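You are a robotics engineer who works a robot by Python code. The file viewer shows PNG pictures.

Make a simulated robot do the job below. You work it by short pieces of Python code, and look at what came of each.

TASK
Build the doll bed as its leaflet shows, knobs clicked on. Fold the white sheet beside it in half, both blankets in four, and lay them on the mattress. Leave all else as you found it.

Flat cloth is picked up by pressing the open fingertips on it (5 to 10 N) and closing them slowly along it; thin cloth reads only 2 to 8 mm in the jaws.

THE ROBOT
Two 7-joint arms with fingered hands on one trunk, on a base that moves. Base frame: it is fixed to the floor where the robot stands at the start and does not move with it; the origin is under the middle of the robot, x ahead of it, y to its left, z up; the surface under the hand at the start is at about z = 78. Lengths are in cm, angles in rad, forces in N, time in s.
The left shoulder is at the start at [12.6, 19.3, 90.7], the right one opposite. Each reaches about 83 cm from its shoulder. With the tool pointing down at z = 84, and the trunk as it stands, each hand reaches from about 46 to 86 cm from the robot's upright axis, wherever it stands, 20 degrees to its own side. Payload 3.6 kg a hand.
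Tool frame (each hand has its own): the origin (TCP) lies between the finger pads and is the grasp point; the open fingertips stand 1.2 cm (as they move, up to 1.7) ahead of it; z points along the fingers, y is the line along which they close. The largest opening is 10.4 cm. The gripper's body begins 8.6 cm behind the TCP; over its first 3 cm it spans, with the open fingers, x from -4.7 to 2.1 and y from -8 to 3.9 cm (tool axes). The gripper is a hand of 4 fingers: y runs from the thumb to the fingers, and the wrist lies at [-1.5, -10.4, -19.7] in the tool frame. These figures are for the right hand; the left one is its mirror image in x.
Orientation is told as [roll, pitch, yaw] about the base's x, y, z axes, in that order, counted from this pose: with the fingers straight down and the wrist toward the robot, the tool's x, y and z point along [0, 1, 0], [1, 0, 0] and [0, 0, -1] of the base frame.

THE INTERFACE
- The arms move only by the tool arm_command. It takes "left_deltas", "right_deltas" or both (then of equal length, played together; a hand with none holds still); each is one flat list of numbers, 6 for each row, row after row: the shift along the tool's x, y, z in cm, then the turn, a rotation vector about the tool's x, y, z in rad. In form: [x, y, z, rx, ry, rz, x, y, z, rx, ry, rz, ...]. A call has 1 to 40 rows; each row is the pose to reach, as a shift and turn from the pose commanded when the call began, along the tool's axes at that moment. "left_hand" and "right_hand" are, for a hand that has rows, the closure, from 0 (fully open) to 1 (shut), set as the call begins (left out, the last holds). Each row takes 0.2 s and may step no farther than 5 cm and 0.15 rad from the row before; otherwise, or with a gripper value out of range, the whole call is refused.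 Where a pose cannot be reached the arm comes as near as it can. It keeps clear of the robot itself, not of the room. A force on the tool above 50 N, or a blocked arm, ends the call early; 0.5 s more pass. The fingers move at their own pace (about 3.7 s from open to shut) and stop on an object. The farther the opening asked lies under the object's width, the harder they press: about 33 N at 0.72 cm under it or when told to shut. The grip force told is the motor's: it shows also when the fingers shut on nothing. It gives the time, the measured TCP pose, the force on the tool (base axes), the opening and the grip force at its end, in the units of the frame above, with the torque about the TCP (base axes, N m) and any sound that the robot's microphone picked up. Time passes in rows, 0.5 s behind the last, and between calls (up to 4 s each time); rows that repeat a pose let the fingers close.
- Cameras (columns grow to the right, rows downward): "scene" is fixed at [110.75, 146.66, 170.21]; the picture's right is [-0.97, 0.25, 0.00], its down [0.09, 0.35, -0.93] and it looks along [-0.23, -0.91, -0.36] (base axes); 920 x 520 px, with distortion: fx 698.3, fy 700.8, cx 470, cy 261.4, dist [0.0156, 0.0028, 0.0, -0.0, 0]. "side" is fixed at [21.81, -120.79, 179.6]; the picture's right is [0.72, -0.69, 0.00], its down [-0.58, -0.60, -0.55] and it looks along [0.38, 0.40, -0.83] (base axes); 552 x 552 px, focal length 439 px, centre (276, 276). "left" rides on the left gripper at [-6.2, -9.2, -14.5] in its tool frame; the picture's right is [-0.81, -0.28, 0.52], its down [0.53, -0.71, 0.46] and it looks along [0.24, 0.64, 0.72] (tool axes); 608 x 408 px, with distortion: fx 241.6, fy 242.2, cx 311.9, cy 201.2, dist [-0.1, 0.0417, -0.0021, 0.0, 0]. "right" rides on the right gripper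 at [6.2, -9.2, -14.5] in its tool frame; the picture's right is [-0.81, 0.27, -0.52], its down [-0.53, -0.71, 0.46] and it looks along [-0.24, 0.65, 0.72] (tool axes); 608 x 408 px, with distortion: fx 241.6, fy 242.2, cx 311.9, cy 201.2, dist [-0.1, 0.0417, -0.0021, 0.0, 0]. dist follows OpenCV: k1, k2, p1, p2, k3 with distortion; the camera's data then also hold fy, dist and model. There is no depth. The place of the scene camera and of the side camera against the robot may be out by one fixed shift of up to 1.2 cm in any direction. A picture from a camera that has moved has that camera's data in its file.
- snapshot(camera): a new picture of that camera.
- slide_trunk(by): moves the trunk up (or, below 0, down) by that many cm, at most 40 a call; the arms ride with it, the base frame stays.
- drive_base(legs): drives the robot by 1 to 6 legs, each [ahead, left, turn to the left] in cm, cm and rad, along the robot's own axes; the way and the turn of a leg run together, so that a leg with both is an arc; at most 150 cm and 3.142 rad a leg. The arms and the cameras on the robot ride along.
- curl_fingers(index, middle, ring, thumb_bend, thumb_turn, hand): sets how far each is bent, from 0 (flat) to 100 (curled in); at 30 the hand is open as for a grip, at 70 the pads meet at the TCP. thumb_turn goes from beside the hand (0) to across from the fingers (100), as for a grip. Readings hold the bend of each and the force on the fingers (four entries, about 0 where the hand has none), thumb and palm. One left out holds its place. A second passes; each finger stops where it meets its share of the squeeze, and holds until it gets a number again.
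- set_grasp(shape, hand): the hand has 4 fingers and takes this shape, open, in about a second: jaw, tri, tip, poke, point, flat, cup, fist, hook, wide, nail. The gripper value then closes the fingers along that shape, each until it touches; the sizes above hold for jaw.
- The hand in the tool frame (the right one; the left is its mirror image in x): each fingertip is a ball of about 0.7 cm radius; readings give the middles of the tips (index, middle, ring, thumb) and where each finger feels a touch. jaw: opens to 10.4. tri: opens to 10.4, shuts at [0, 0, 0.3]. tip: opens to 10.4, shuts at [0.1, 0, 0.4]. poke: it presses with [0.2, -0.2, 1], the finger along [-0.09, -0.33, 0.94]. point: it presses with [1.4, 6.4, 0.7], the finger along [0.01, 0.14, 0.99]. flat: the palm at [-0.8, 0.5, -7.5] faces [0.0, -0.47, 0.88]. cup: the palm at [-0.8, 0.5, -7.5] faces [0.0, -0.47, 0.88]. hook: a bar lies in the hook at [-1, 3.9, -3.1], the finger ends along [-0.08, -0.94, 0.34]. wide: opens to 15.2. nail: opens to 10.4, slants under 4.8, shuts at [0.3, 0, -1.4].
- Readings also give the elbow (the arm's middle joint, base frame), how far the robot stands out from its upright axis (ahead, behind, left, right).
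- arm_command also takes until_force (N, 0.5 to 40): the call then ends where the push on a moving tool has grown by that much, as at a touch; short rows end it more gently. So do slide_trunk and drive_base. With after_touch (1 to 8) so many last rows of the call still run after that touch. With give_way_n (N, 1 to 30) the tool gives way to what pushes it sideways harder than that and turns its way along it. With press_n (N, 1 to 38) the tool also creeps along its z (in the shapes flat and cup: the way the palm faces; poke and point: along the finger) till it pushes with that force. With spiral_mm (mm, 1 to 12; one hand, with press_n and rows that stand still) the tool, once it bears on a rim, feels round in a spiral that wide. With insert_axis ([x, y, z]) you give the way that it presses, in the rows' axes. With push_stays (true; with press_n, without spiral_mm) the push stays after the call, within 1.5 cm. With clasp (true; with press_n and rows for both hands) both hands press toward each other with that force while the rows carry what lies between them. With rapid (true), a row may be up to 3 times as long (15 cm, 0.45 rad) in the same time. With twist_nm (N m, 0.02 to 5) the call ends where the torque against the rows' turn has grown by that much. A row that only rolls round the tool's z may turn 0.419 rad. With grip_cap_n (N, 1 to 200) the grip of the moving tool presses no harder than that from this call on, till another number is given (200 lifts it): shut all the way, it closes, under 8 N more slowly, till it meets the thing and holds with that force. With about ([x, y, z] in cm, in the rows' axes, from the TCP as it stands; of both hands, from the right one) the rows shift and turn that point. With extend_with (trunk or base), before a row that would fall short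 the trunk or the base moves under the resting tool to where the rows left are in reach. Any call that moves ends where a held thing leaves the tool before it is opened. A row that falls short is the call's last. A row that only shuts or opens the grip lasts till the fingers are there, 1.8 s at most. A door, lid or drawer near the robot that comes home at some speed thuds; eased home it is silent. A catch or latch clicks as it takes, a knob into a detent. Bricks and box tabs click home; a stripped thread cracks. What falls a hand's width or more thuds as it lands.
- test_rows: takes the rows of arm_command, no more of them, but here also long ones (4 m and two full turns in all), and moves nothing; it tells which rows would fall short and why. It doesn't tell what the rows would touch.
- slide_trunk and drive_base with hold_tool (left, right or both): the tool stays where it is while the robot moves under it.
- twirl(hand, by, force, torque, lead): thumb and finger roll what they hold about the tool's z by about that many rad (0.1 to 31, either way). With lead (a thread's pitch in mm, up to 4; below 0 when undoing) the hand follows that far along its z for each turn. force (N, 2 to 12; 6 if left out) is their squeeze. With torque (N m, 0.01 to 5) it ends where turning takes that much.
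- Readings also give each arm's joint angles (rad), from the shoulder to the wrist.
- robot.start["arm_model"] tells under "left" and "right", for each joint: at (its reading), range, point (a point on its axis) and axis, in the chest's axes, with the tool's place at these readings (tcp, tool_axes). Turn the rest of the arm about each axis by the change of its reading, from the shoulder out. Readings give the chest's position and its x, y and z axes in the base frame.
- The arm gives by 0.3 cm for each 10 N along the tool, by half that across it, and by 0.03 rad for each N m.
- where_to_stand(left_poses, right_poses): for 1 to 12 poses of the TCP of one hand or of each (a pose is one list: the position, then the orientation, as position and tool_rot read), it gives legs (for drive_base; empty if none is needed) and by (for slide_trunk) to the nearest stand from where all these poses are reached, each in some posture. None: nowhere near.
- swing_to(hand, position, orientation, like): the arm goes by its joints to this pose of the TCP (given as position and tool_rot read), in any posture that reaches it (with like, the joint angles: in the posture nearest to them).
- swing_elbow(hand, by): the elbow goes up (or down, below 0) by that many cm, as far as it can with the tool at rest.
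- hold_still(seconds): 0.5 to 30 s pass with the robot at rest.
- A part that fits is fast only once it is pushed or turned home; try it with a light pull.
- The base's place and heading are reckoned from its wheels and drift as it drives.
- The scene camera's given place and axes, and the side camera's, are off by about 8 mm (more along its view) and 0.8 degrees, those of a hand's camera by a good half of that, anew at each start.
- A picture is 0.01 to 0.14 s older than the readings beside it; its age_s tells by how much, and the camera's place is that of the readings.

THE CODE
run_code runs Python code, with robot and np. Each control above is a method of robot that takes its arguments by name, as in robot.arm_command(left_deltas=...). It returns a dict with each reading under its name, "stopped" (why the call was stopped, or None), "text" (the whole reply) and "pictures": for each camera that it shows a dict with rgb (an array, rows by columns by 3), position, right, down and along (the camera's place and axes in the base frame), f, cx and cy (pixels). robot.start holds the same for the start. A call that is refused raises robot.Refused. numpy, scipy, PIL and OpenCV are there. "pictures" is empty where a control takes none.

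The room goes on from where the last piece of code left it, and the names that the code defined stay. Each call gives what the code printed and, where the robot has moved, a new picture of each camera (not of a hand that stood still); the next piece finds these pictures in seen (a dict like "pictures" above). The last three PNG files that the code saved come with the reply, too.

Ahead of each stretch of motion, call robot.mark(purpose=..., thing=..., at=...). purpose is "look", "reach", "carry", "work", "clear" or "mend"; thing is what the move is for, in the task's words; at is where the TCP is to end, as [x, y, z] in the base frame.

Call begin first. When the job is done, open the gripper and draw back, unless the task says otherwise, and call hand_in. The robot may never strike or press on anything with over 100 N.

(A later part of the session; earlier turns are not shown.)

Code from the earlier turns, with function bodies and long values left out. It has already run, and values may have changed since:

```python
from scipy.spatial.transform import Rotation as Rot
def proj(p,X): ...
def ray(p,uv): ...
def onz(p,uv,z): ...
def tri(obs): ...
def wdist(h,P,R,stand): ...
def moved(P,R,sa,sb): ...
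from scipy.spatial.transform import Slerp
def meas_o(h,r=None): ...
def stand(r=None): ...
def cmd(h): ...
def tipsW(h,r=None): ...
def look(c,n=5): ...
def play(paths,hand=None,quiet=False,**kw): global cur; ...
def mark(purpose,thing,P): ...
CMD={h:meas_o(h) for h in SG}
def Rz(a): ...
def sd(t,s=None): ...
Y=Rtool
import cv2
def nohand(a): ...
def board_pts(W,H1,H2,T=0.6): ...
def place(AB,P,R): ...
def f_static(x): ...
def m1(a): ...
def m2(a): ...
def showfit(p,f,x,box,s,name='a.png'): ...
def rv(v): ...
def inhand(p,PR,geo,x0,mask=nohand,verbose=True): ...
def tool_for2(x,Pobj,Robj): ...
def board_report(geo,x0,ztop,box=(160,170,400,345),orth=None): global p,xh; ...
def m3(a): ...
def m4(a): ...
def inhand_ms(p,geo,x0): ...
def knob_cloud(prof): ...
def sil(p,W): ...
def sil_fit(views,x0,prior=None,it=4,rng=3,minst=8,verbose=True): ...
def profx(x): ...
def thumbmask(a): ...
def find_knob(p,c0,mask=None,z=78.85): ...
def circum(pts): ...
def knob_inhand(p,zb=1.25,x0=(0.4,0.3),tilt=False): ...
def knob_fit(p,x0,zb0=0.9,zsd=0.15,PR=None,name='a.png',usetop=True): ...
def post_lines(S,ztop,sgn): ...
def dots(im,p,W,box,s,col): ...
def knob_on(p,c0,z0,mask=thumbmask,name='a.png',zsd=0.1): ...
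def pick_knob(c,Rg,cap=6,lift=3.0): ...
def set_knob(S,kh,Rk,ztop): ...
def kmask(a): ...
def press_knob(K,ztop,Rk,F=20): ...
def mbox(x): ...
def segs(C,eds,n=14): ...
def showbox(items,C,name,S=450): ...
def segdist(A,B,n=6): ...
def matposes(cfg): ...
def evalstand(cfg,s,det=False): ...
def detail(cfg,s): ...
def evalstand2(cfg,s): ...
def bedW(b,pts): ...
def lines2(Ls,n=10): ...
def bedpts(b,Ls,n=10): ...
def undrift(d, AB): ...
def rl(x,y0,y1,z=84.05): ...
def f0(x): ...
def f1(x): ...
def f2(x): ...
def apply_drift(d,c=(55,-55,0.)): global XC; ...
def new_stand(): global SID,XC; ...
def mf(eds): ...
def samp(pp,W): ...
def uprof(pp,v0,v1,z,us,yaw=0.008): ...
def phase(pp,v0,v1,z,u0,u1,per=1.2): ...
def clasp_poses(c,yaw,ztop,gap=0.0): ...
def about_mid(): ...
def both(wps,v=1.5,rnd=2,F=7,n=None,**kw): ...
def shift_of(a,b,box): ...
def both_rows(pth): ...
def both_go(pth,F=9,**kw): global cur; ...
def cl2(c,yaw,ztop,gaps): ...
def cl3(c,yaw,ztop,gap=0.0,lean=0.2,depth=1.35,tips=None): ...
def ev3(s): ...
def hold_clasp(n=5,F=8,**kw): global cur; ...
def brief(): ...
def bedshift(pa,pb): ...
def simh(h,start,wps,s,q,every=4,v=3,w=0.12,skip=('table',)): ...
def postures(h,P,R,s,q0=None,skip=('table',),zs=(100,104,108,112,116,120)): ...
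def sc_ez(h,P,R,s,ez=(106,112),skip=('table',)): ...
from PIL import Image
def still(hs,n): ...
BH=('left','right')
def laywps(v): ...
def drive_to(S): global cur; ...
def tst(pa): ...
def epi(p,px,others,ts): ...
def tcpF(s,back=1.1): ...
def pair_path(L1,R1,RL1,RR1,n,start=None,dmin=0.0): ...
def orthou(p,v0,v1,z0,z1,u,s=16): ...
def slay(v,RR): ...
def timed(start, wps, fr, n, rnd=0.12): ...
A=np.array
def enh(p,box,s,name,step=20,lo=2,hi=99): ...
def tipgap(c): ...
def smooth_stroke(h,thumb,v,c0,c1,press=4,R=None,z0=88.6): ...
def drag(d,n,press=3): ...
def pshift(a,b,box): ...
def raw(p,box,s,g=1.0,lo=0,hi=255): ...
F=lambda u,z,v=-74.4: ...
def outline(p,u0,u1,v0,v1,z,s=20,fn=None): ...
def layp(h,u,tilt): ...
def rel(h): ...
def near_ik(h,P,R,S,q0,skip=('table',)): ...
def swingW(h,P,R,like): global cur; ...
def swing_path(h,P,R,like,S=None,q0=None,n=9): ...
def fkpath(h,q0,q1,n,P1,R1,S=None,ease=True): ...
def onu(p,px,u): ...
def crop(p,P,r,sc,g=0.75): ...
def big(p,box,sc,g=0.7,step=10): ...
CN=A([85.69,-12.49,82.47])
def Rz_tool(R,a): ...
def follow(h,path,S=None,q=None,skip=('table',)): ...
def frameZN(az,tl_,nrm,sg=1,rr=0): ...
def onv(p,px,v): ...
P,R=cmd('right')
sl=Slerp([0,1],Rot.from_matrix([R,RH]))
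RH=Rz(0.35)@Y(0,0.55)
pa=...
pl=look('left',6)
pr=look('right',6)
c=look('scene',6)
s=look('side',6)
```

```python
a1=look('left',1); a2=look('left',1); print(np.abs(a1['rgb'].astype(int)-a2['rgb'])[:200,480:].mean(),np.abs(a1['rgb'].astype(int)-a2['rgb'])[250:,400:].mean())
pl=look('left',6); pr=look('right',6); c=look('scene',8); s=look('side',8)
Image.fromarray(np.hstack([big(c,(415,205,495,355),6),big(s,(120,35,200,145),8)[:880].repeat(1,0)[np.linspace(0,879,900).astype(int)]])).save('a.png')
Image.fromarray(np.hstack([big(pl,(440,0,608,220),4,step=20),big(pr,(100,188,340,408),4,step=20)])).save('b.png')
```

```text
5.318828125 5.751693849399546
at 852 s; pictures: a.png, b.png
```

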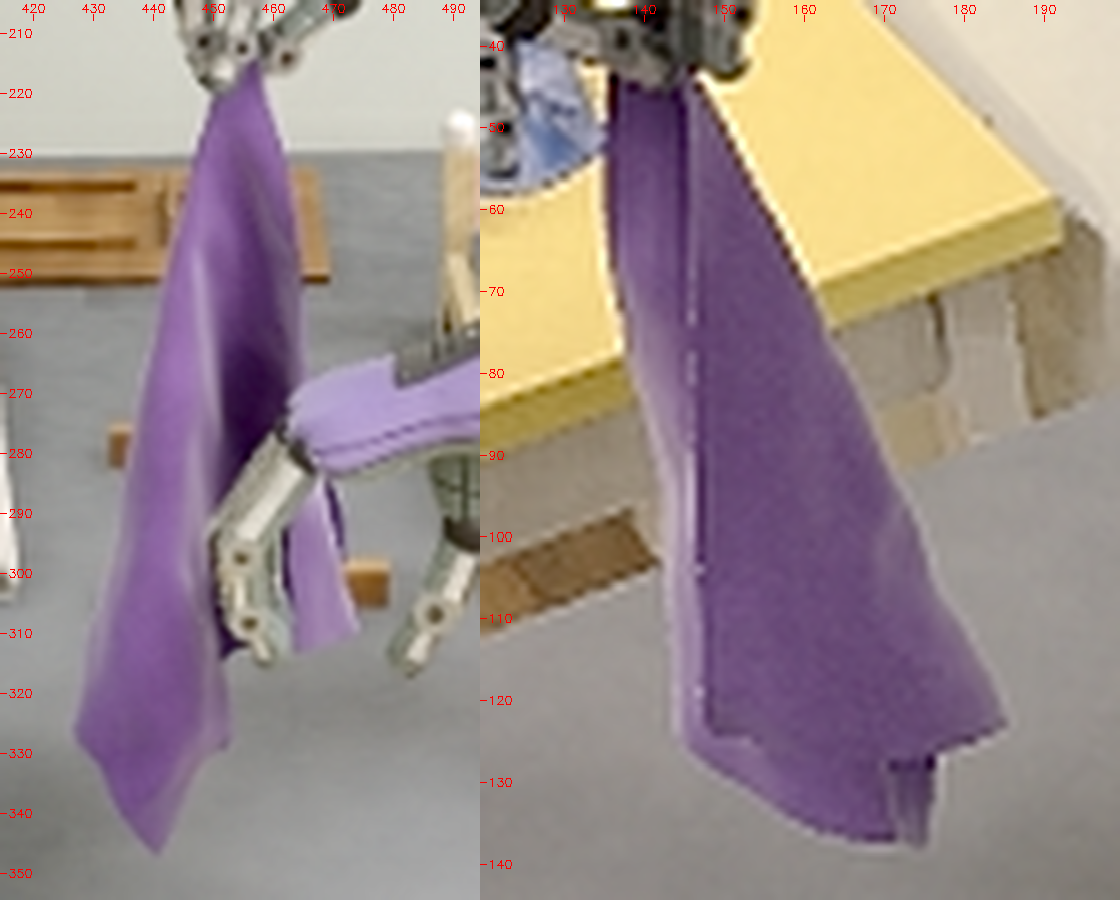

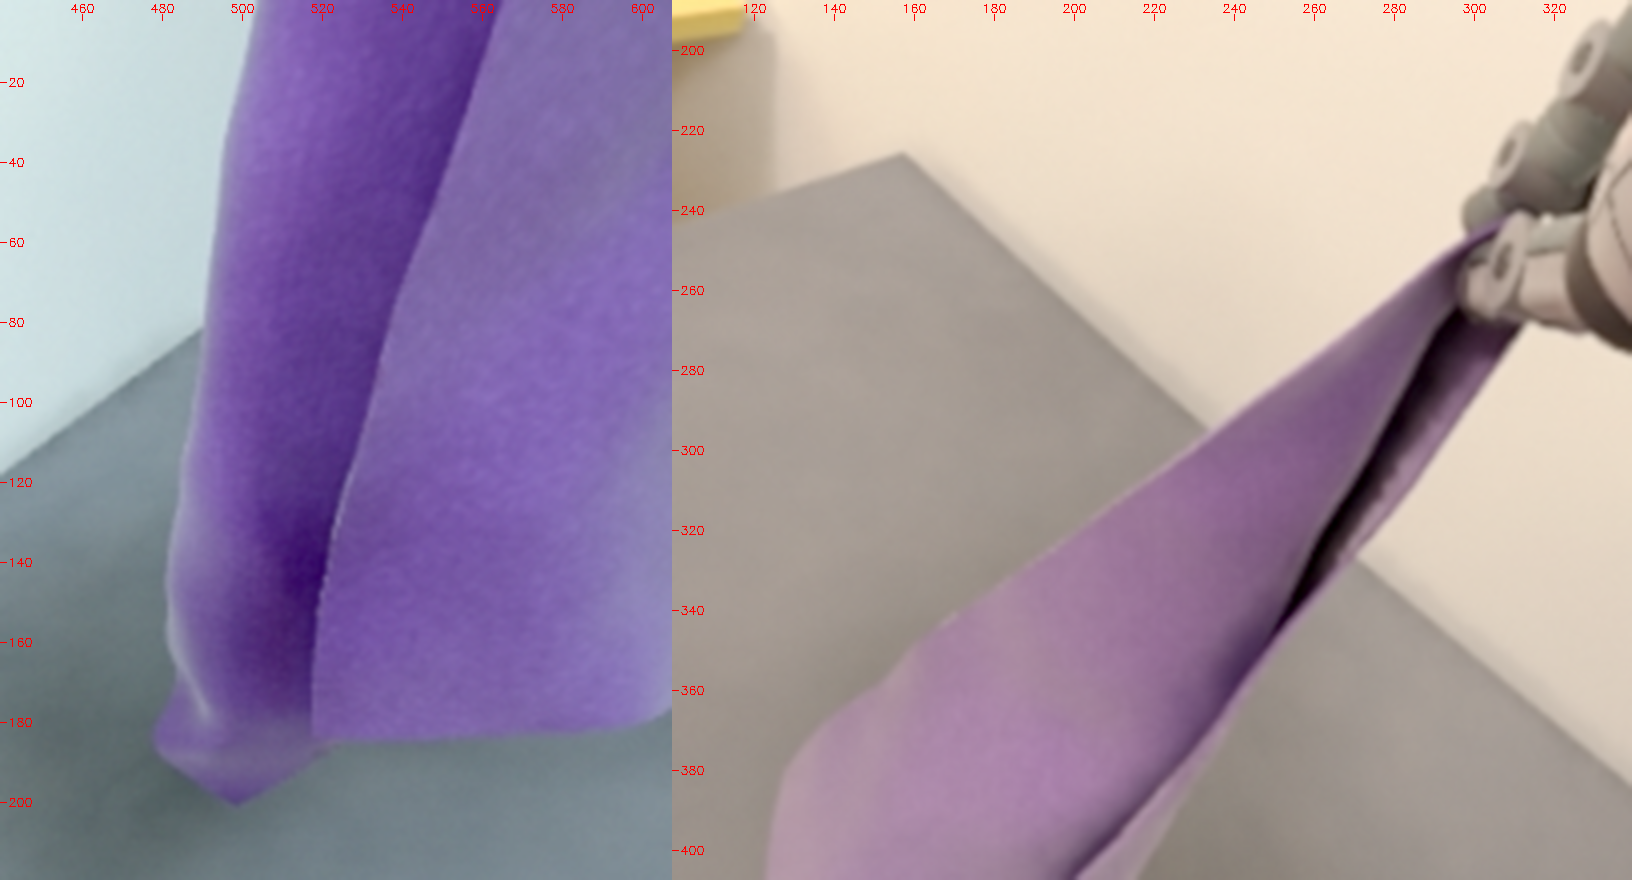

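```python
tp=tipsW('right'); PIN=(tp[0]+tp[1])/4+tp[3]/2; print(PIN)
def atdist(p,px,P0,L):
    d=ray(p,[px])[0]; d=d/np.linalg.norm(d); o=np.array(p['position']); b=(o-P0)@d; cc=(o-P0)@(o-P0)-L*L; D=b*b-cc
    return [] if D<0 else [o+d*t for t in (-b-np.sqrt(D),-b+np.sqrt(D)) if t>0]
cams={'scene':c,'side':s,'left':pl,'right':pr}
print('bottom',tri([(c,(440.5,347)),(pl,(498.5,200.5))]),proj(s,[tri([(c,(440.5,347)),(pl,(498.5,200.5))])[0]]))
for nm,px in (('left',(517.5,184)),('side',(147.7,124)),('scene',(474.3,309.5)),('side',(185,123)),('scene',(452.5,328.5)),('scene',(427,327))):
    for L in (25,) if px not in ((185,123),(452.5,328.5),(427,327)) else (27,30):
        for P_ in atdist(cams[nm],px,PIN,L):
            if P_[2]<105: print(nm,px,L,P_,{k:np.round(proj(v,[P_])[0]).tolist() for k,v in cams.items() if k!=nm})
```

```text
[ 74.94  -3.98 118.46]
bottom (array([78.62, -0.58, 84.2 ]), [array([0.6, 0.5]), array([-0.5, -1.4])]) [[175.29 137.52]]
left (517.5, 184) 25 [72.95  1.66 94.19] {'scene': [463.0, 316.0], 'side': [149.0, 114.0], 'right': [132.0, 381.0]}
side (147.7, 124) 25 [70.73 -2.12 93.89] {'scene': [471.0, 311.0], 'left': [583.0, 173.0], 'right': [134.0, 434.0]}
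scene (474.3, 309.5) 25 [ 71.13  14.05 101.57] {'side': [120.0, 74.0], 'left': [391.0, 230.0], 'right': [48.0, 266.0]}
scene (474.3, 309.5) 25 [69.78 -2.36 94.05] {'side': [145.0, 125.0], 'left': [601.0, 176.0], 'right': [125.0, 448.0]}
side (185, 123) 27 [80.98 -5.9  92.22] {'scene': [431.0, 311.0], 'left': [516.0, 124.0], 'right': [221.0, 375.0]}
side (185, 123) 30 [82.26 -2.37 89.41] {'scene': [427.0, 327.0], 'left': [485.0, 153.0], 'right': [200.0, 361.0]}
scene (452.5, 328.5) 30 [76.53 18.97 99.2 ] {'side': [132.0, 67.0], 'left': [334.0, 233.0], 'right': [76.0, 233.0]}
scene (452.5, 328.5) 30 [75.48 -2.91 88.49] {'side': [167.0, 134.0], 'left': [535.0, 181.0], 'right': [162.0, 413.0]}
scene (427, 327) 30 [82.36 17.79 99.19] {'side': [151.0, 63.0], 'left': [327.0, 196.0], 'right': [129.0, 227.0]}
scene (427, 327) 30 [82.2  -2.38 89.4 ] {'side': [185.0, 123.0], 'left': [485.0, 154.0], 'right': [200.0, 362.0]}
at 852 s; pictures: none, as the robot has not moved
```

```python
print('C1',tri([(pl,(517.5,184)),(c,(463.7,313.3))]),tri([(pl,(517.5,184)),(pr,(127,384))]))
C1=tri([(pl,(517.5,184)),(c,(463.7,313.3))])[0]; print(np.linalg.norm(C1-PIN),proj(pr,[C1]))
print('fold',tri([(pl,(607,177)),(c,(474.3,309.5))]),tri([(s,(144,125)),(c,(474.3,309.5))]))
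print('ridge',tri([(pl,(491,179)),(c,(452.5,328.5))]),tri([(pl,(481.5,150)),(c,(448,300))]))
for px in [(519,160),(524,135),(533,95),(548,48)]:
    for z in (95,97,99,101,104,108):
        Q=onz(pl,[px],z)[0]; 
        if abs(np.linalg.norm(np.cross(Q-PIN,C1-PIN))/25)<1.2: print(px,Q,proj(pr,[Q])[0])
Image.fromarray(np.hstack([big(c,(445,275,480,335),12),big(pr,(110,336,182,408),10)])).save('a.png')
```

```text
C1 (array([72.71,  1.94, 94.91]), [array([-0.7, -1.8]), array([0.5, 0.5])]) (array([72.6 ,  1.81, 94.44]), [array([1.7, 1.1]), array([ 1.5, -1.9])])
24.38658086336599 [[130.3  377.88]]
fold (array([69.67, -2.63, 93.86]), [array([-0.7, -1.2]), array([0.3, 0.2])]) (array([69.67, -2.2 , 94.1 ]), [array([ 0.4, -0.2]), array([0.5, 0.1])])
ridge (array([76.21,  1.67, 91.32]), [array([1.9, 6.2]), array([-2., -2.])]) (array([76.36,  2.24, 98.31]), [array([-2. , -7.7]), array([1.9, 2.4])])
(519, 160) [73.15  1.23 97.  ] [146.55 368.22]
(524, 135) [73.55  0.31 99.  ] [163.57 360.88]
at 852 s; pictures: a.png
```

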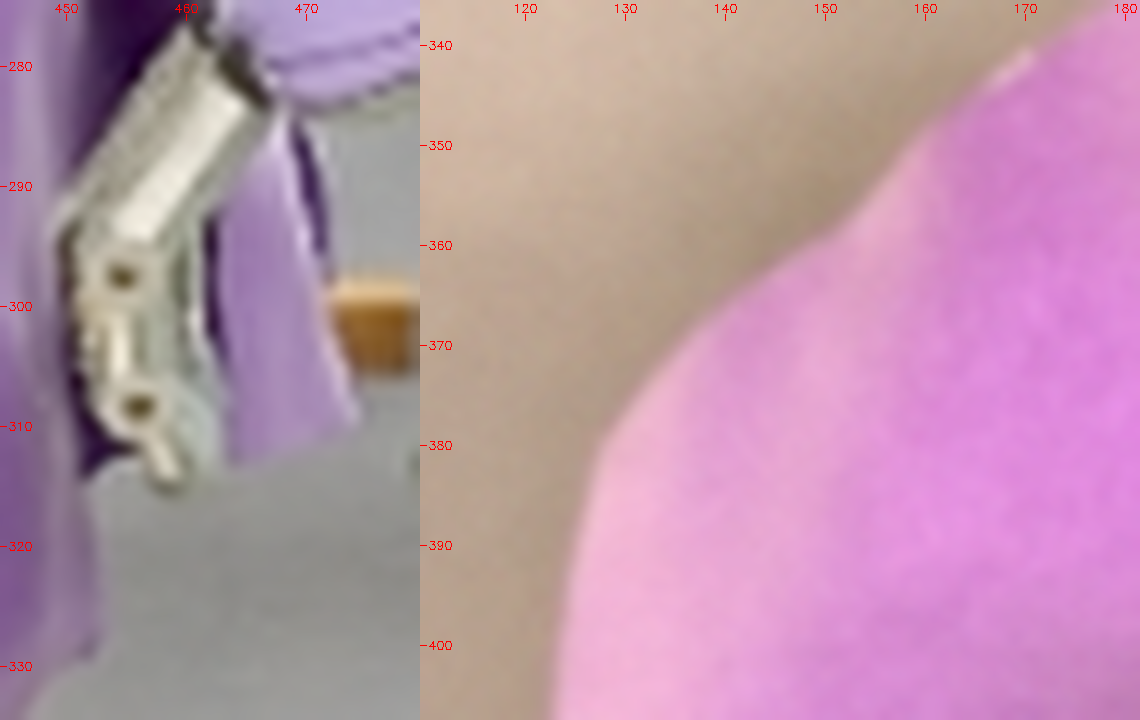

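```python
CMD['left']=meas_o('left')
z=A([-0.2,-0.97,-0.12]); z/=np.linalg.norm(z); y=A([0.98,-0.2,0]); y-=z*(y@z); y/=np.linalg.norm(y); RS=np.c_[np.cross(y,z),y,z]; print(RS.T)
T2=A([71.55,0.2,96.9])
pa=timed(cmd('left'),[(A([73.3,14,100.]),Slerp([0,1],Rot.from_matrix([cmd('left')[1],RS]))([0.65]).as_matrix()[0]),(T2-7*z,RS)],[0.6,1],18,rnd=0.2)
print(follow('left',pa+[(T2,RS)]),wdist('left',T2,RS,stand()))
mark('reach','purple blanket',T2)
if tst({'left':pa+[(T2-3.5*z,RS),(T2,RS)]}): play({'left':pa},{'left':0.7})
print(tipsW('left'))
pl=look('left',6); pr=look('right',6); c=look('scene',6)
print(proj(pl,[C1]))
Image.fromarray(np.hstack([big(pl,(260,80,520,380),3,step=20),big(c,(420,250,510,350),9)])).save('a.png')
```

```text
[[ 0.02  0.12 -0.99]
 [ 0.98 -0.2  -0.  ]
 [-0.2  -0.97 -0.12]]
{'room': np.float64(35.614515349837376), 'slf': np.float64(3.9392911009083758), 'mg': np.float64(0.3618380646270092), 'tot': np.float64(4.238893677324105), 'md': np.float64(0.11424693788324514), 'q': array([ 0.99,  0.03, -0.14,  1.46,  1.35, -1.13,  0.42]), 'elb': array([37.71, 23.58, 89.36])} 48.66043947772463
t 855.5 stopped: None | trunk 23.9
 left P [72.95  6.95 97.74] rpy [-1.45  -0.002 -0.2  ] F [-0.06 -0.21 -0.7 ] Tq [-0.11 -0.02  0.01] w 3.09 g 0.0 ff [0.0, 0.0, 0.0, 0.1, 0.0, 0.1]
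   q [ 1.08  0.2  -0.15  1.4   1.55 -1.15  0.39] elb [38.77 29.16 90.7 ] camfore [-2.9  9. ]
  > left joints allow a turn about the tool's z of: [1.047, -1.92]
  > stops so far: 1
[[75.12  5.96 98.28]
 [75.19  6.25 96.57]
 [75.18  6.84 95.09]
 [70.61  7.08 97.76]]
[[320.53 270.07]]
at 856 s; pictures: scene, left, side, a.png
```

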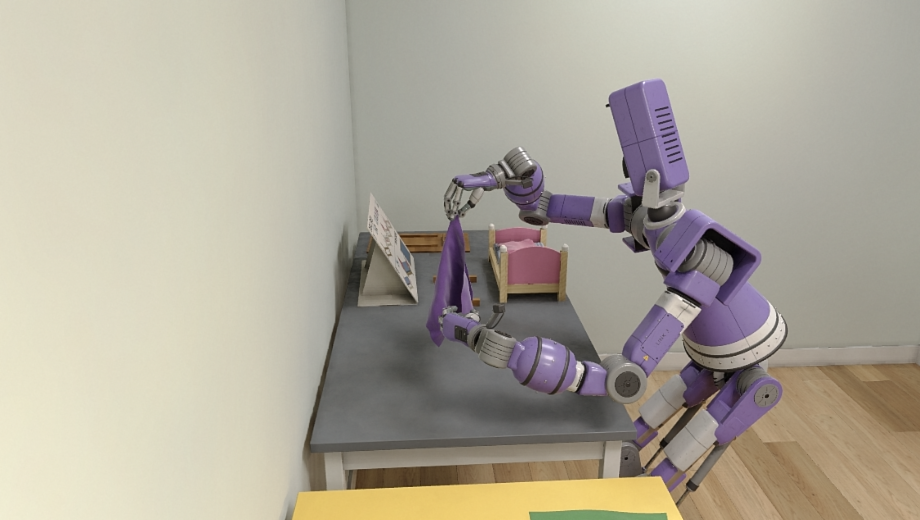

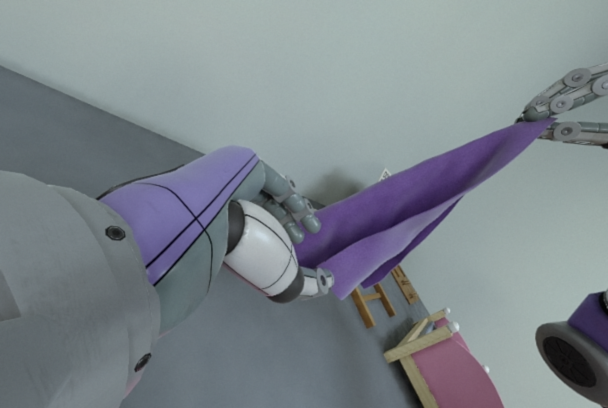

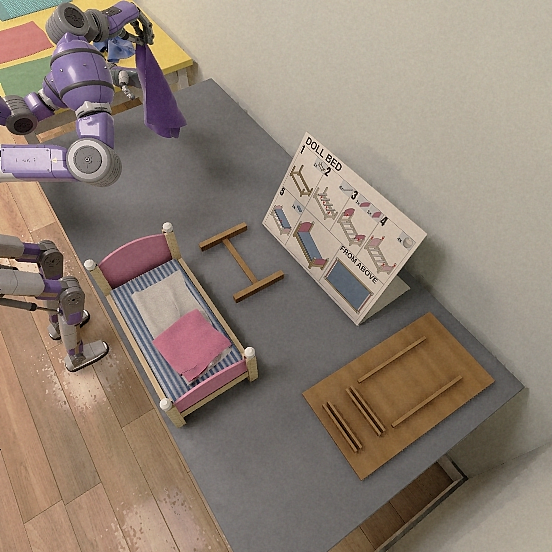

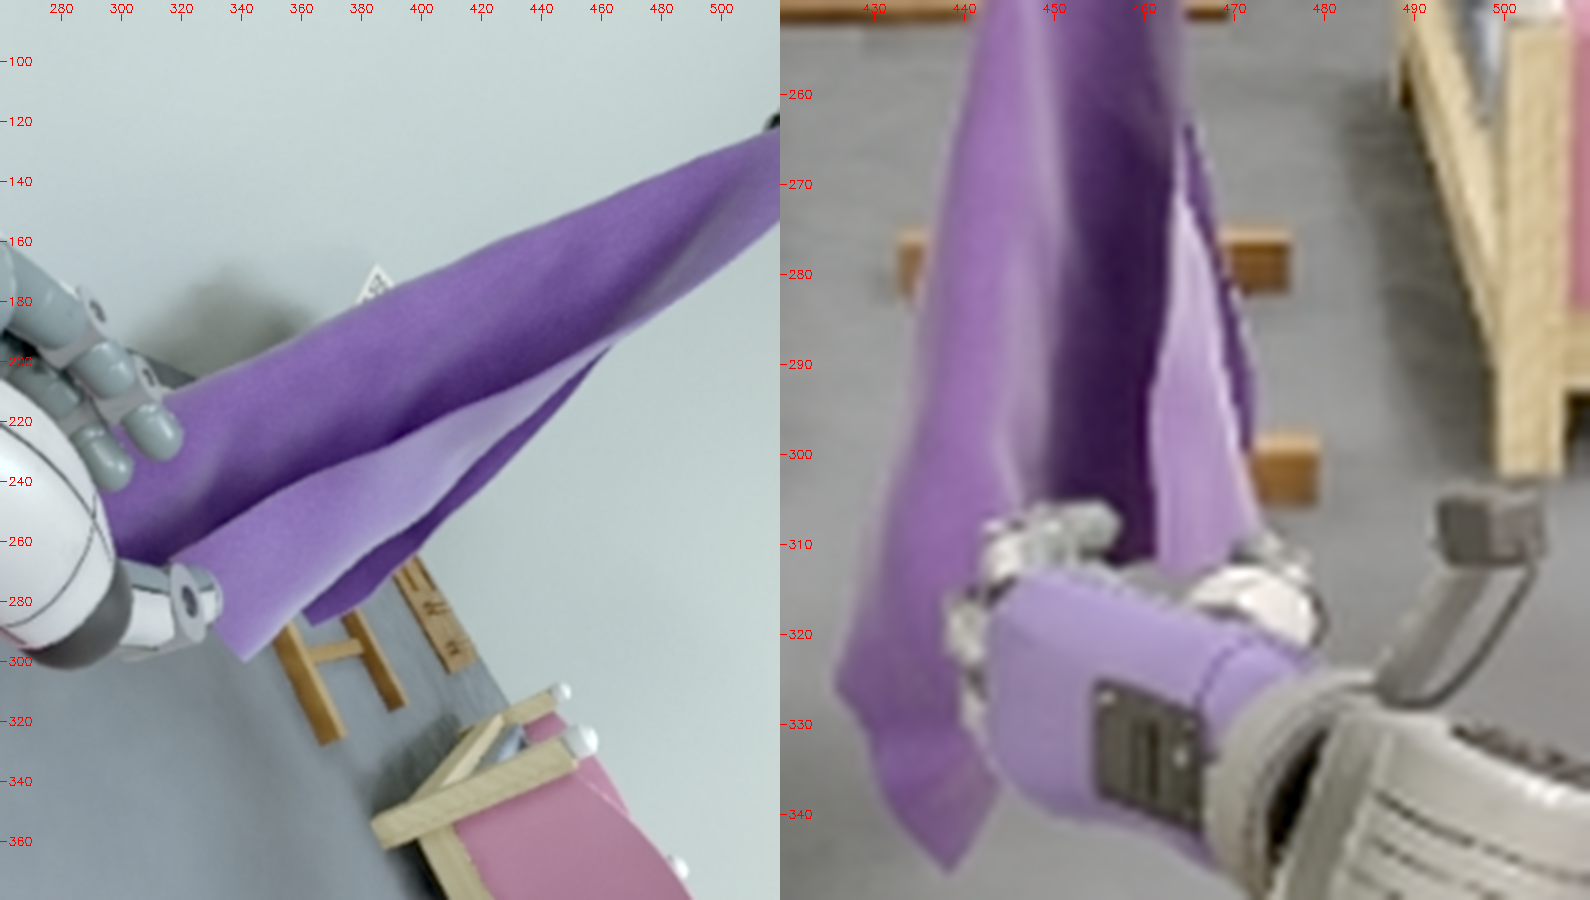

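```python
pl=look('left',6); c=look('scene',6); pr=look('right',6)
for px in [(318,264),(330,257),(345,247),(360,239)]:
    out=[]
    for v_ in (0.5,1.5,2.5):
        Q=onv(pl,[px],v_)[0]; out.append((Q.round(2).tolist(),proj(c,[Q])[0].round(1).tolist(),proj(pr,[Q])[0].round(0).tolist()))
    print(px,*out,sep='\n   ')
Image.fromarray(np.hstack([big(pl,(290,210,400,310),7),big(c,(445,275,480,325),14),big(pr,(110,338,180,408),10)])).save('a.png')
```

```text
(318, 264)
   ([73.81, 0.5, 94.17], [459.6, 314.1], [147.0, 381.0])
   ([73.5, 1.5, 94.7], [461.0, 313.9], [140.0, 375.0])
   ([73.18, 2.5, 95.22], [462.5, 313.6], [132.0, 369.0])
(330, 257)
   ([73.74, 0.5, 95.77], [459.8, 308.4], [152.0, 374.0])
   ([73.43, 1.5, 96.23], [461.3, 308.4], [145.0, 368.0])
   ([73.12, 2.5, 96.68], [462.7, 308.4], [137.0, 362.0])
(345, 247)
   ([73.76, 0.5, 97.73], [459.7, 301.4], [159.0, 364.0])
   ([73.45, 1.5, 98.1], [461.2, 301.6], [151.0, 358.0])
   ([73.14, 2.5, 98.46], [462.7, 301.9], [143.0, 352.0])
(360, 239)
   ([73.61, 0.5, 99.5], [460.3, 295.0], [165.0, 357.0])
   ([73.3, 1.5, 99.78], [461.8, 295.5], [156.0, 351.0])
   ([73.0, 2.5, 100.07], [463.2, 296.0], [147.0, 344.0])
at 856 s; pictures: a.png
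```

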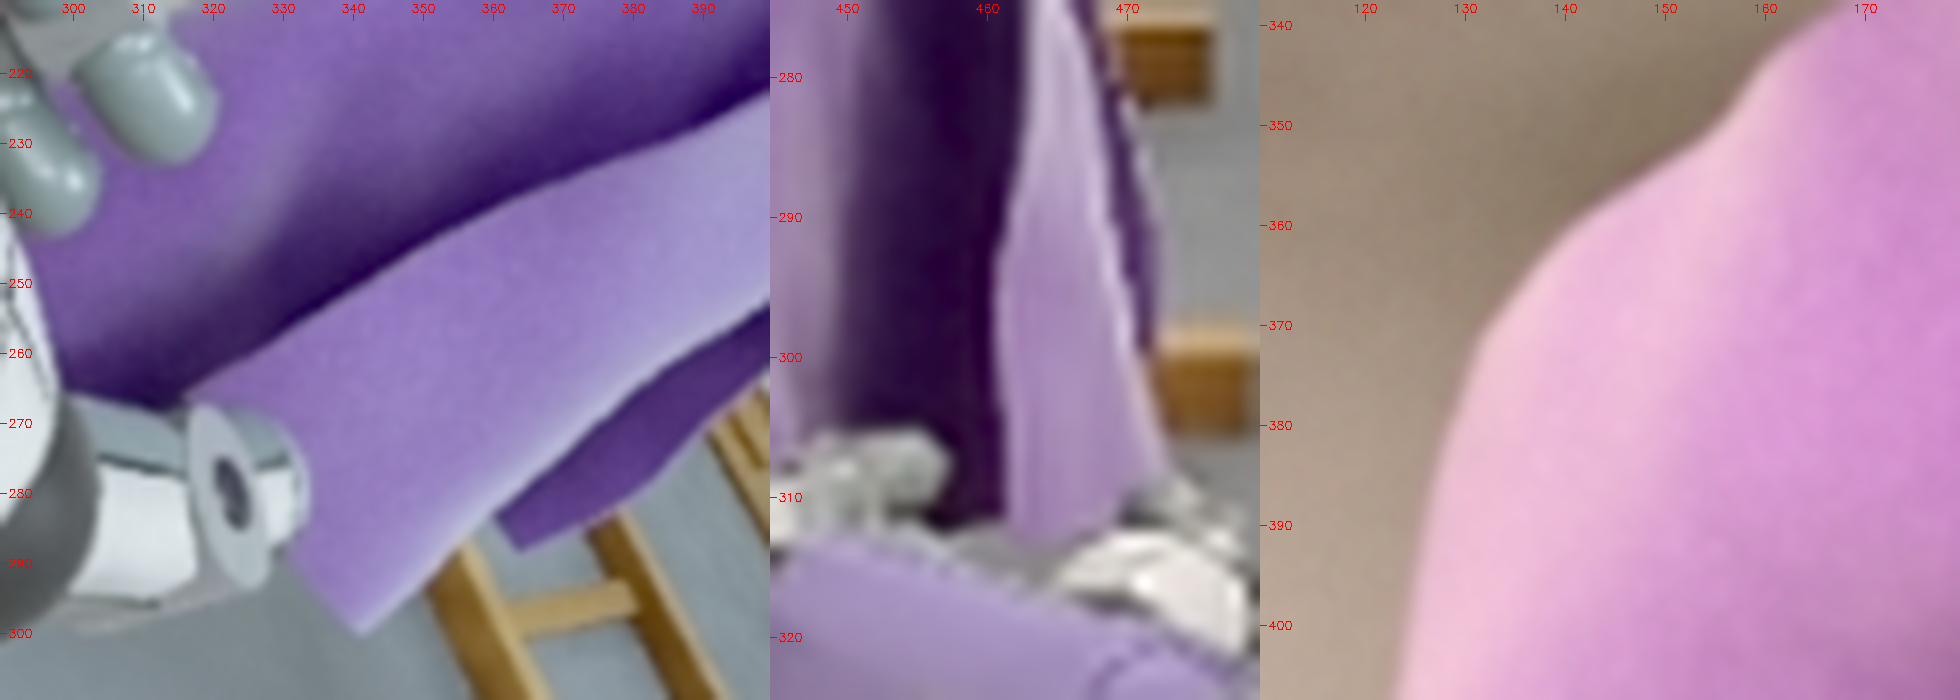

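```python
CMD['left']=meas_o('left')
T2=A([72.25,1.15,97.05])
pa=timed(cmd('left'),[(T2,RS)],[1],7)
play({'left':pa},quiet=True); print(tipsW('left'))
pl0=look('left',3)
pa=[(T2+A([0.0,-0.12*min(k,5),0]),RS) for k in range(1,10)]
play({'left':pa},{'left':1.0},grip_cap_n=10)
print(tipsW('left'))
pl=look('left',6); c=look('scene',6); pr=look('right',6)
Image.fromarray(np.hstack([big(pl0,(270,190,400,310),6,step=20),big(pl,(270,190,400,310),6,step=20)])).save('a.png')
Image.fromarray(big(pr,(70,288,230,408),6,step=20)).save('b.png')
```

```text
[[74.39  0.19 97.64]
 [74.45  0.48 95.93]
 [74.45  1.07 94.45]
 [69.88  1.35 97.11]]
t 859.2 stopped: None | trunk 24.0
 left P [72.2   0.67 97.02] rpy [-1.448 -0.002 -0.209] F [ 0.07 -0.39 -0.5 ] Tq [-0.09 -0.02  0.  ] w 0.00 g 9.8 ff [0.0, 0.0, 0.1, 0.0, 0.0, 0.1]
   q [ 1.09  0.2  -0.35  1.44  1.55 -0.96  0.43] elb [38.79 28.45 90.6 ] camfore [-3.9  8.6]
  > left_mean force: [-0.1, -0.35, -0.5]
  > right_mean force: [0.28, -0.12, 0.64]
  > left joints allow a turn about the tool's z of: [1.222, -2.094]
  > stops so far: 1
[[72.37  0.11 97.68]
 [72.4   0.25 95.91]
 [72.23  0.92 94.27]
 [71.37  0.39 97.02]]
at 860 s; pictures: scene, left, side, a.png, b.png
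```

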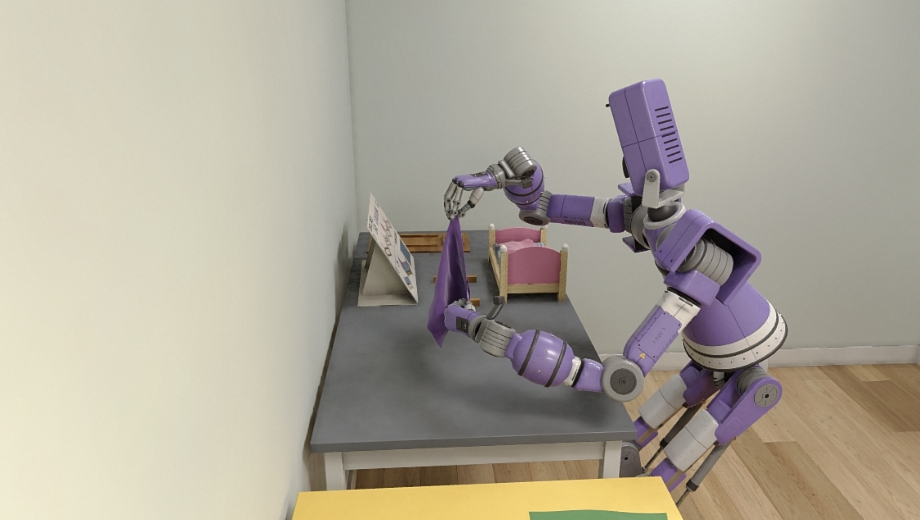

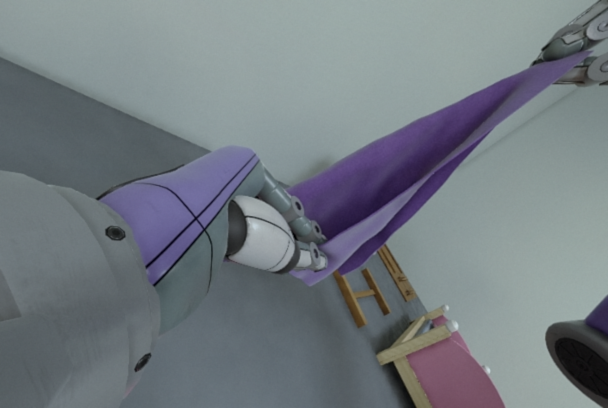

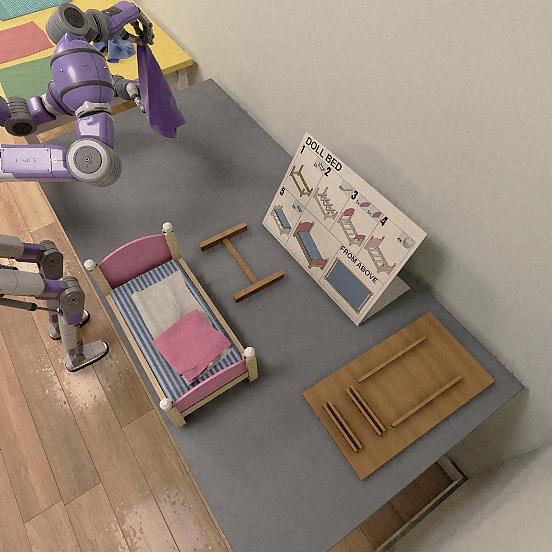

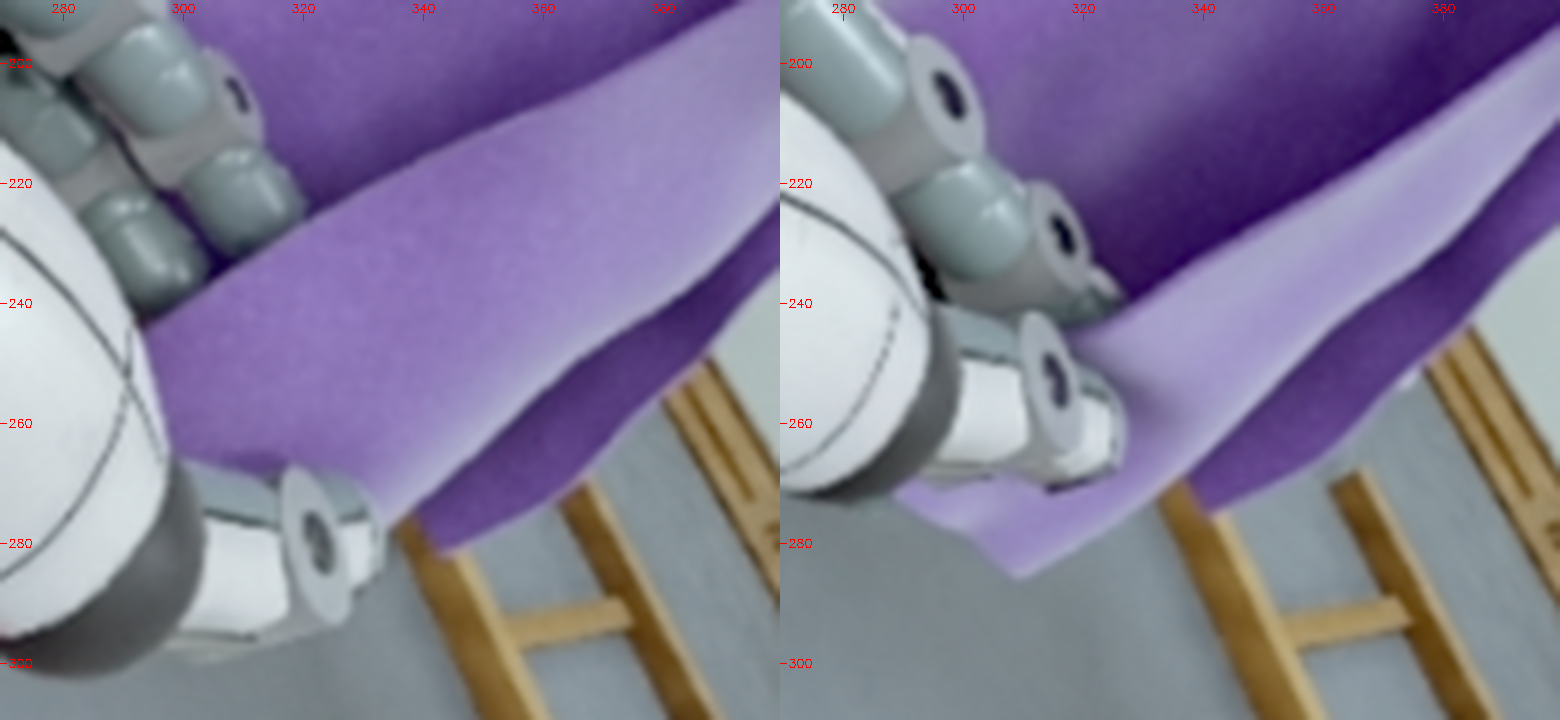

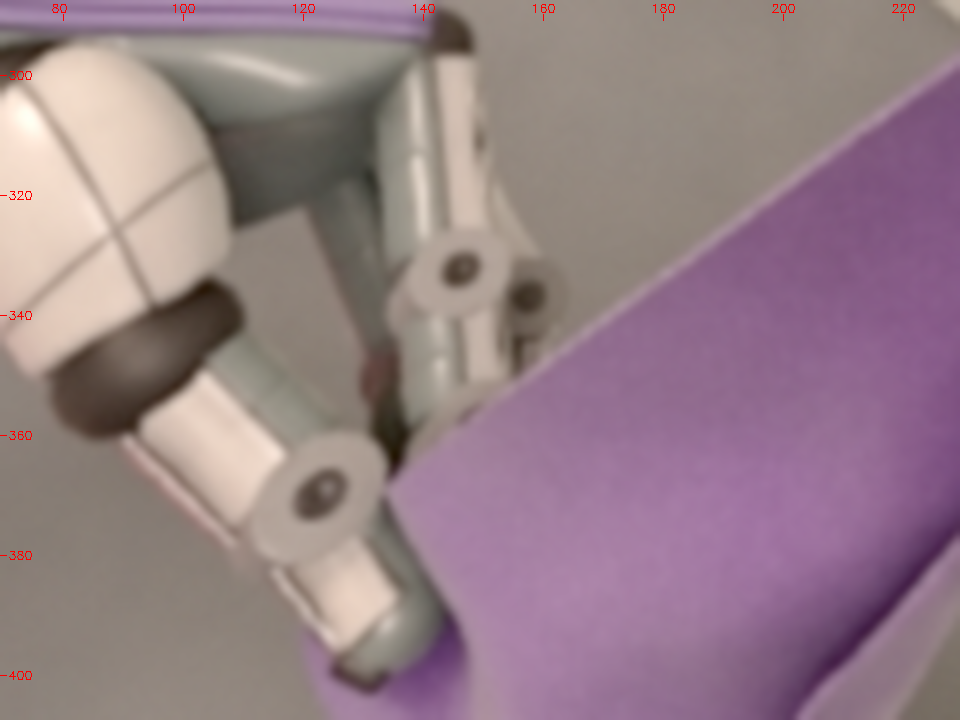

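```python
for h in BH: CMD[h]=meas_o(h)
print(np.linalg.norm(cmd('left')[0]-cmd('right')[0]))
S5=(-4,3,0.1,23.9)
L1,RL1=moved(A([67,18.9,107.5]),Y(0,0.4,-0.1),S5,stand()); R1,RR1=moved(A([67,-2.9,107.5]),Y(0,0.4,0.4),S5,stand())
print(L1,R1)
pa=pair_path(L1,R1,RL1,RR1,22,dmin=1.5)
print(follow('left',pa['left']),follow('right',pa['right']))
mark('work','purple blanket',L1)
if tst(pa): play(pa)
look('scene',3)
pl=look('left',3); pr=look('right',3); c=look('scene',4); s=look('side',4)
Image.fromarray(np.hstack([crop(c,(L1+R1)/2-A([0,0,12]),85,4),crop(s,(L1+R1)/2-A([0,0,12]),68,5)])).save('a.png')
```

```text
22.557415632115312
[ 85.78  15.55 107.5 ] [ 84.96  -6.24 107.5 ]
{'room': np.float64(29.71040234558224), 'slf': np.float64(6.03146751918608), 'mg': np.float64(0.6001734757244224), 'tot': np.float64(3.1823714002200933), 'md': np.float64(0.07092868235259697), 'q': array([ 1.68,  0.35, -0.72,  1.42,  0.5 , -1.25,  0.62]), 'elb': array([ 47.96,  32.71, 106.37])} {'room': np.float64(10.526567270875965), 'slf': np.float64(11.110316149647076), 'mg': np.float64(0.5686562862029665), 'tot': np.float64(1.6267623987770174), 'md': np.float64(0.028395790735438853), 'q': array([ 1.73,  0.64, -0.94,  1.62,  0.62, -1.15,  1.17]), 'elb': array([ 48.89, -31.53, 108.45])}
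t 864.7 stopped: None | trunk 23.9
 left P [ 85.87  15.55 107.39] rpy [-0.114 -0.396  0.007] F [-0.23 -0.45 -0.4 ] Tq [ 0.01 -0.05  0.05] w 0.00 g 9.6 ff [0.0, 0.0, 0.1, 0.1, 0.1, 0.0]
   q [ 1.72  0.37 -0.74  1.44  0.52 -1.25  0.65] elb [ 48.22  33.28 106.5 ] camfore [-4.4  8.4]
 right P [ 84.95  -6.26 107.56] rpy [ 0.428 -0.375 -0.202] F [0.1  0.02 1.2 ] Tq [-0.02  0.17  0.02] w 0.00 g 10.1 ff [0.0, 0.0, 0.1, 0.0, 0.1, 0.0]
   q [ 1.68  0.6  -0.81  1.66  0.56 -1.21  1.1 ] elb [ 49.41 -30.6  106.3 ] camfore [-7.3  6. ]
  > left joints allow a turn about the tool's z of: [1.396, -1.571]
  > right joints allow a turn about the tool's z of: [1.92, -1.92]
  > stops so far: 1
at 866 s; pictures: scene, right, left, side, a.png
```

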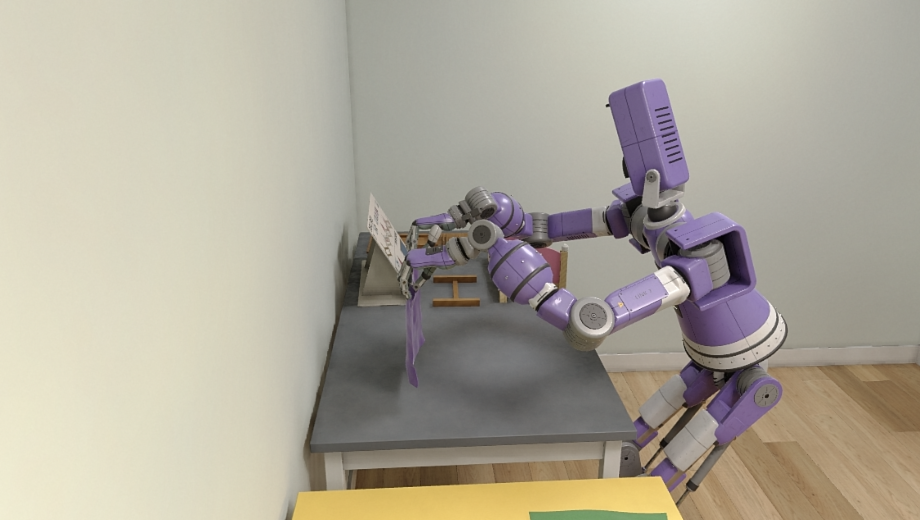

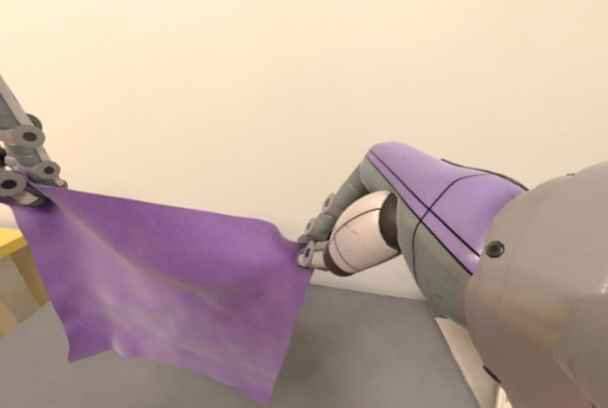

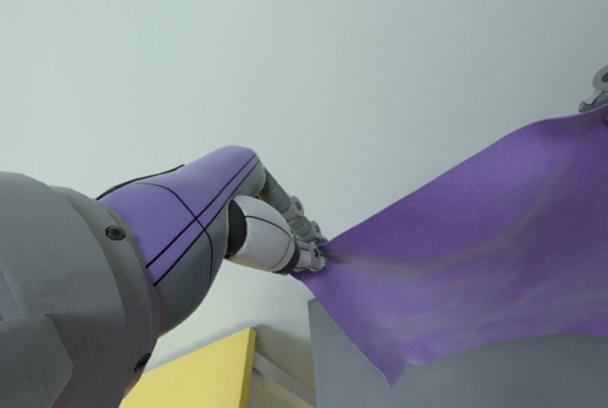

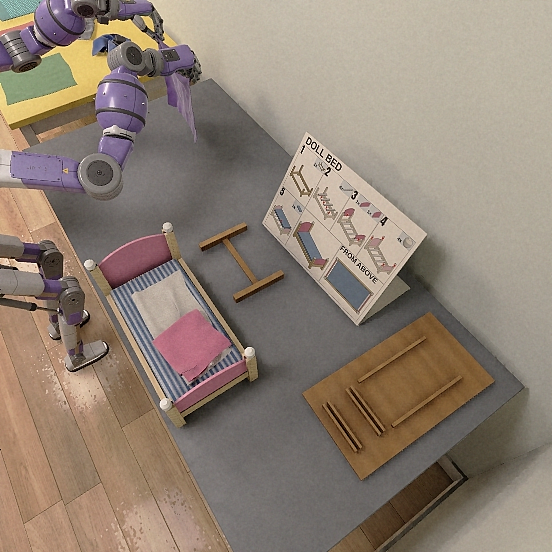

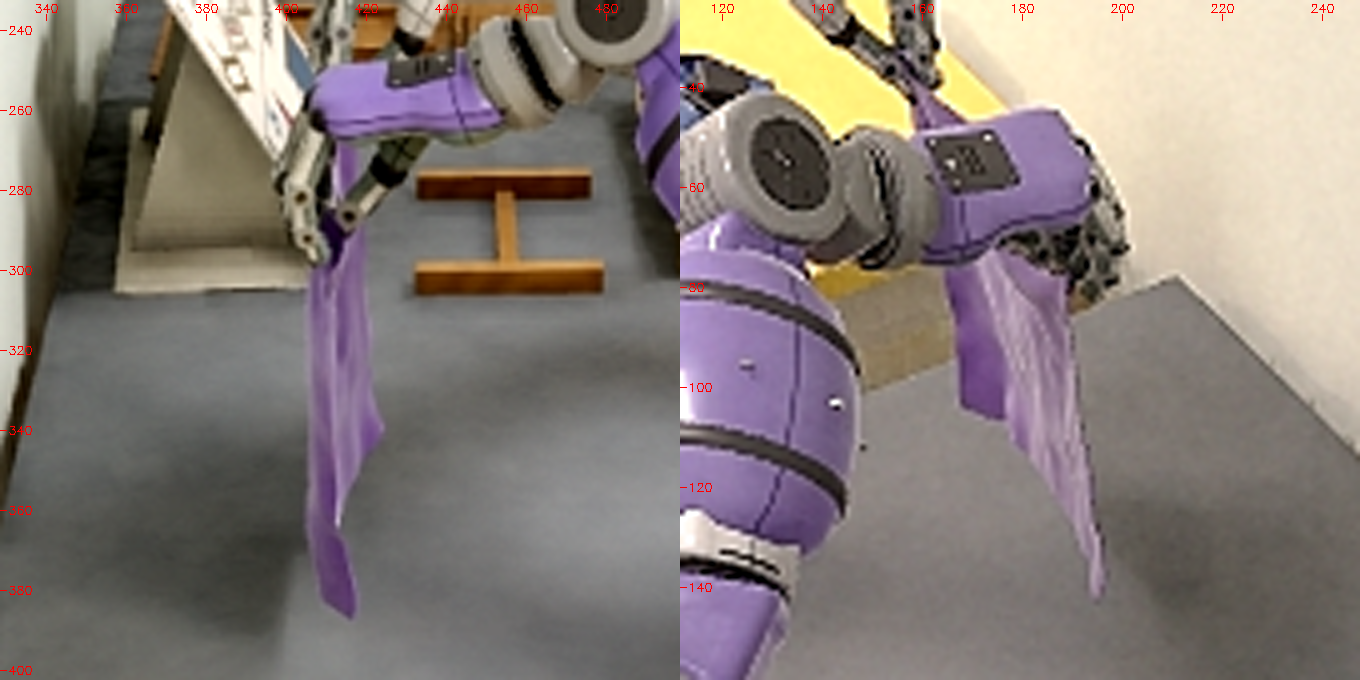

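```python
print('corners',tri([(pl,(391,388)),(pr,(69,362))]),tri([(pr,(265,406)),(s,(195.5,142.5))]))
mark('carry','purple blanket',[43,19,80.5])
drive_to(S5)
def laywp(v,roll):
    return [(A([68.5,v,104.0]),Y(0,0.42,roll)),(A([65,v,100.0]),Y(0,0.45,roll)),(A([54,v,89.5]),Y(0,0.55,roll)),(A([46,v,82.4]),Y(0,0.62,roll*0.7)),(A([42.8,v,80.6]),Y(0,0.65,roll*0.6))]
pa={'left':timed(cmd('left'),laywp(19.1,-0.1),[0.12,0.25,0.62,0.89,1],28,rnd=0.08),'right':timed(cmd('right'),laywp(-3.1,0.4),[0.12,0.25,0.62,0.89,1],28,rnd=0.08)}
print(follow('left',pa['left']),follow('right',pa['right']),tst(pa))
```

```text
corners (array([84.4 , 17.79, 83.77]), [array([0. , 0.1]), array([ 0.1, -0.1])]) (array([82.8 , -5.97, 83.73]), [array([ 0.7, -3. ]), array([-0.8,  0.5])])
twist [-18.12   2.15   0.04]
t 867.6 stopped: None | trunk 23.9
 left P [ 66.75  18.6  107.45] rpy [-0.115 -0.396  0.044] F [-0.15 -0.33 -0.6 ] Tq [-0.01 -0.07  0.02] w 0.00 g 10.2 ff [0.1, 0.0, 0.0, 0.0, 0.0, 0.0]
   q [ 1.72  0.37 -0.74  1.44  0.52 -1.25  0.65] elb [ 28.65  35.07 106.5 ] camfore [-4.4  8.4]
 right P [ 66.67  -3.22 107.6 ] rpy [ 0.426 -0.37  -0.166] F [0.18 0.13 1.  ] Tq [-0.02  0.16  0.02] w 0.00 g 9.9 ff [0.1, 0.0, 0.1, 0.0, 0.0, 0.0]
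   q [ 1.68  0.6  -0.81  1.65  0.56 -1.22  1.1 ] elb [ 32.05 -28.65 106.3 ] camfore [-7.3  6. ]
  > stops so far: 1
[-4.04  3.03  0.1  23.95]
{'room': np.float64(47.6660470255966), 'slf': np.float64(8.387135962658318), 'mg': np.float64(0.34732341206444906), 'tot': np.float64(4.604268196570493), 'md': np.float64(0.06839925800658042), 'q': array([ 0.48,  0.67, -0.72,  2.17, -0.61, -0.86,  1.23]), 'elb': array([ 1.31, 40.8 , 89.37])} {'room': np.float64(9.443958725255793), 'slf': np.float64(9.163621687834237), 'mg': np.float64(0.3135002686555013), 'tot': np.float64(4.224703129981919), 'md': np.float64(0.07223994997502103), 'q': array([ 0.47,  0.64, -0.84,  2.2 , -0.79, -1.09,  1.54]), 'elb': array([  8.27, -31.96,  88.69])} True
at 868 s; pictures: scene, right, left, side
```

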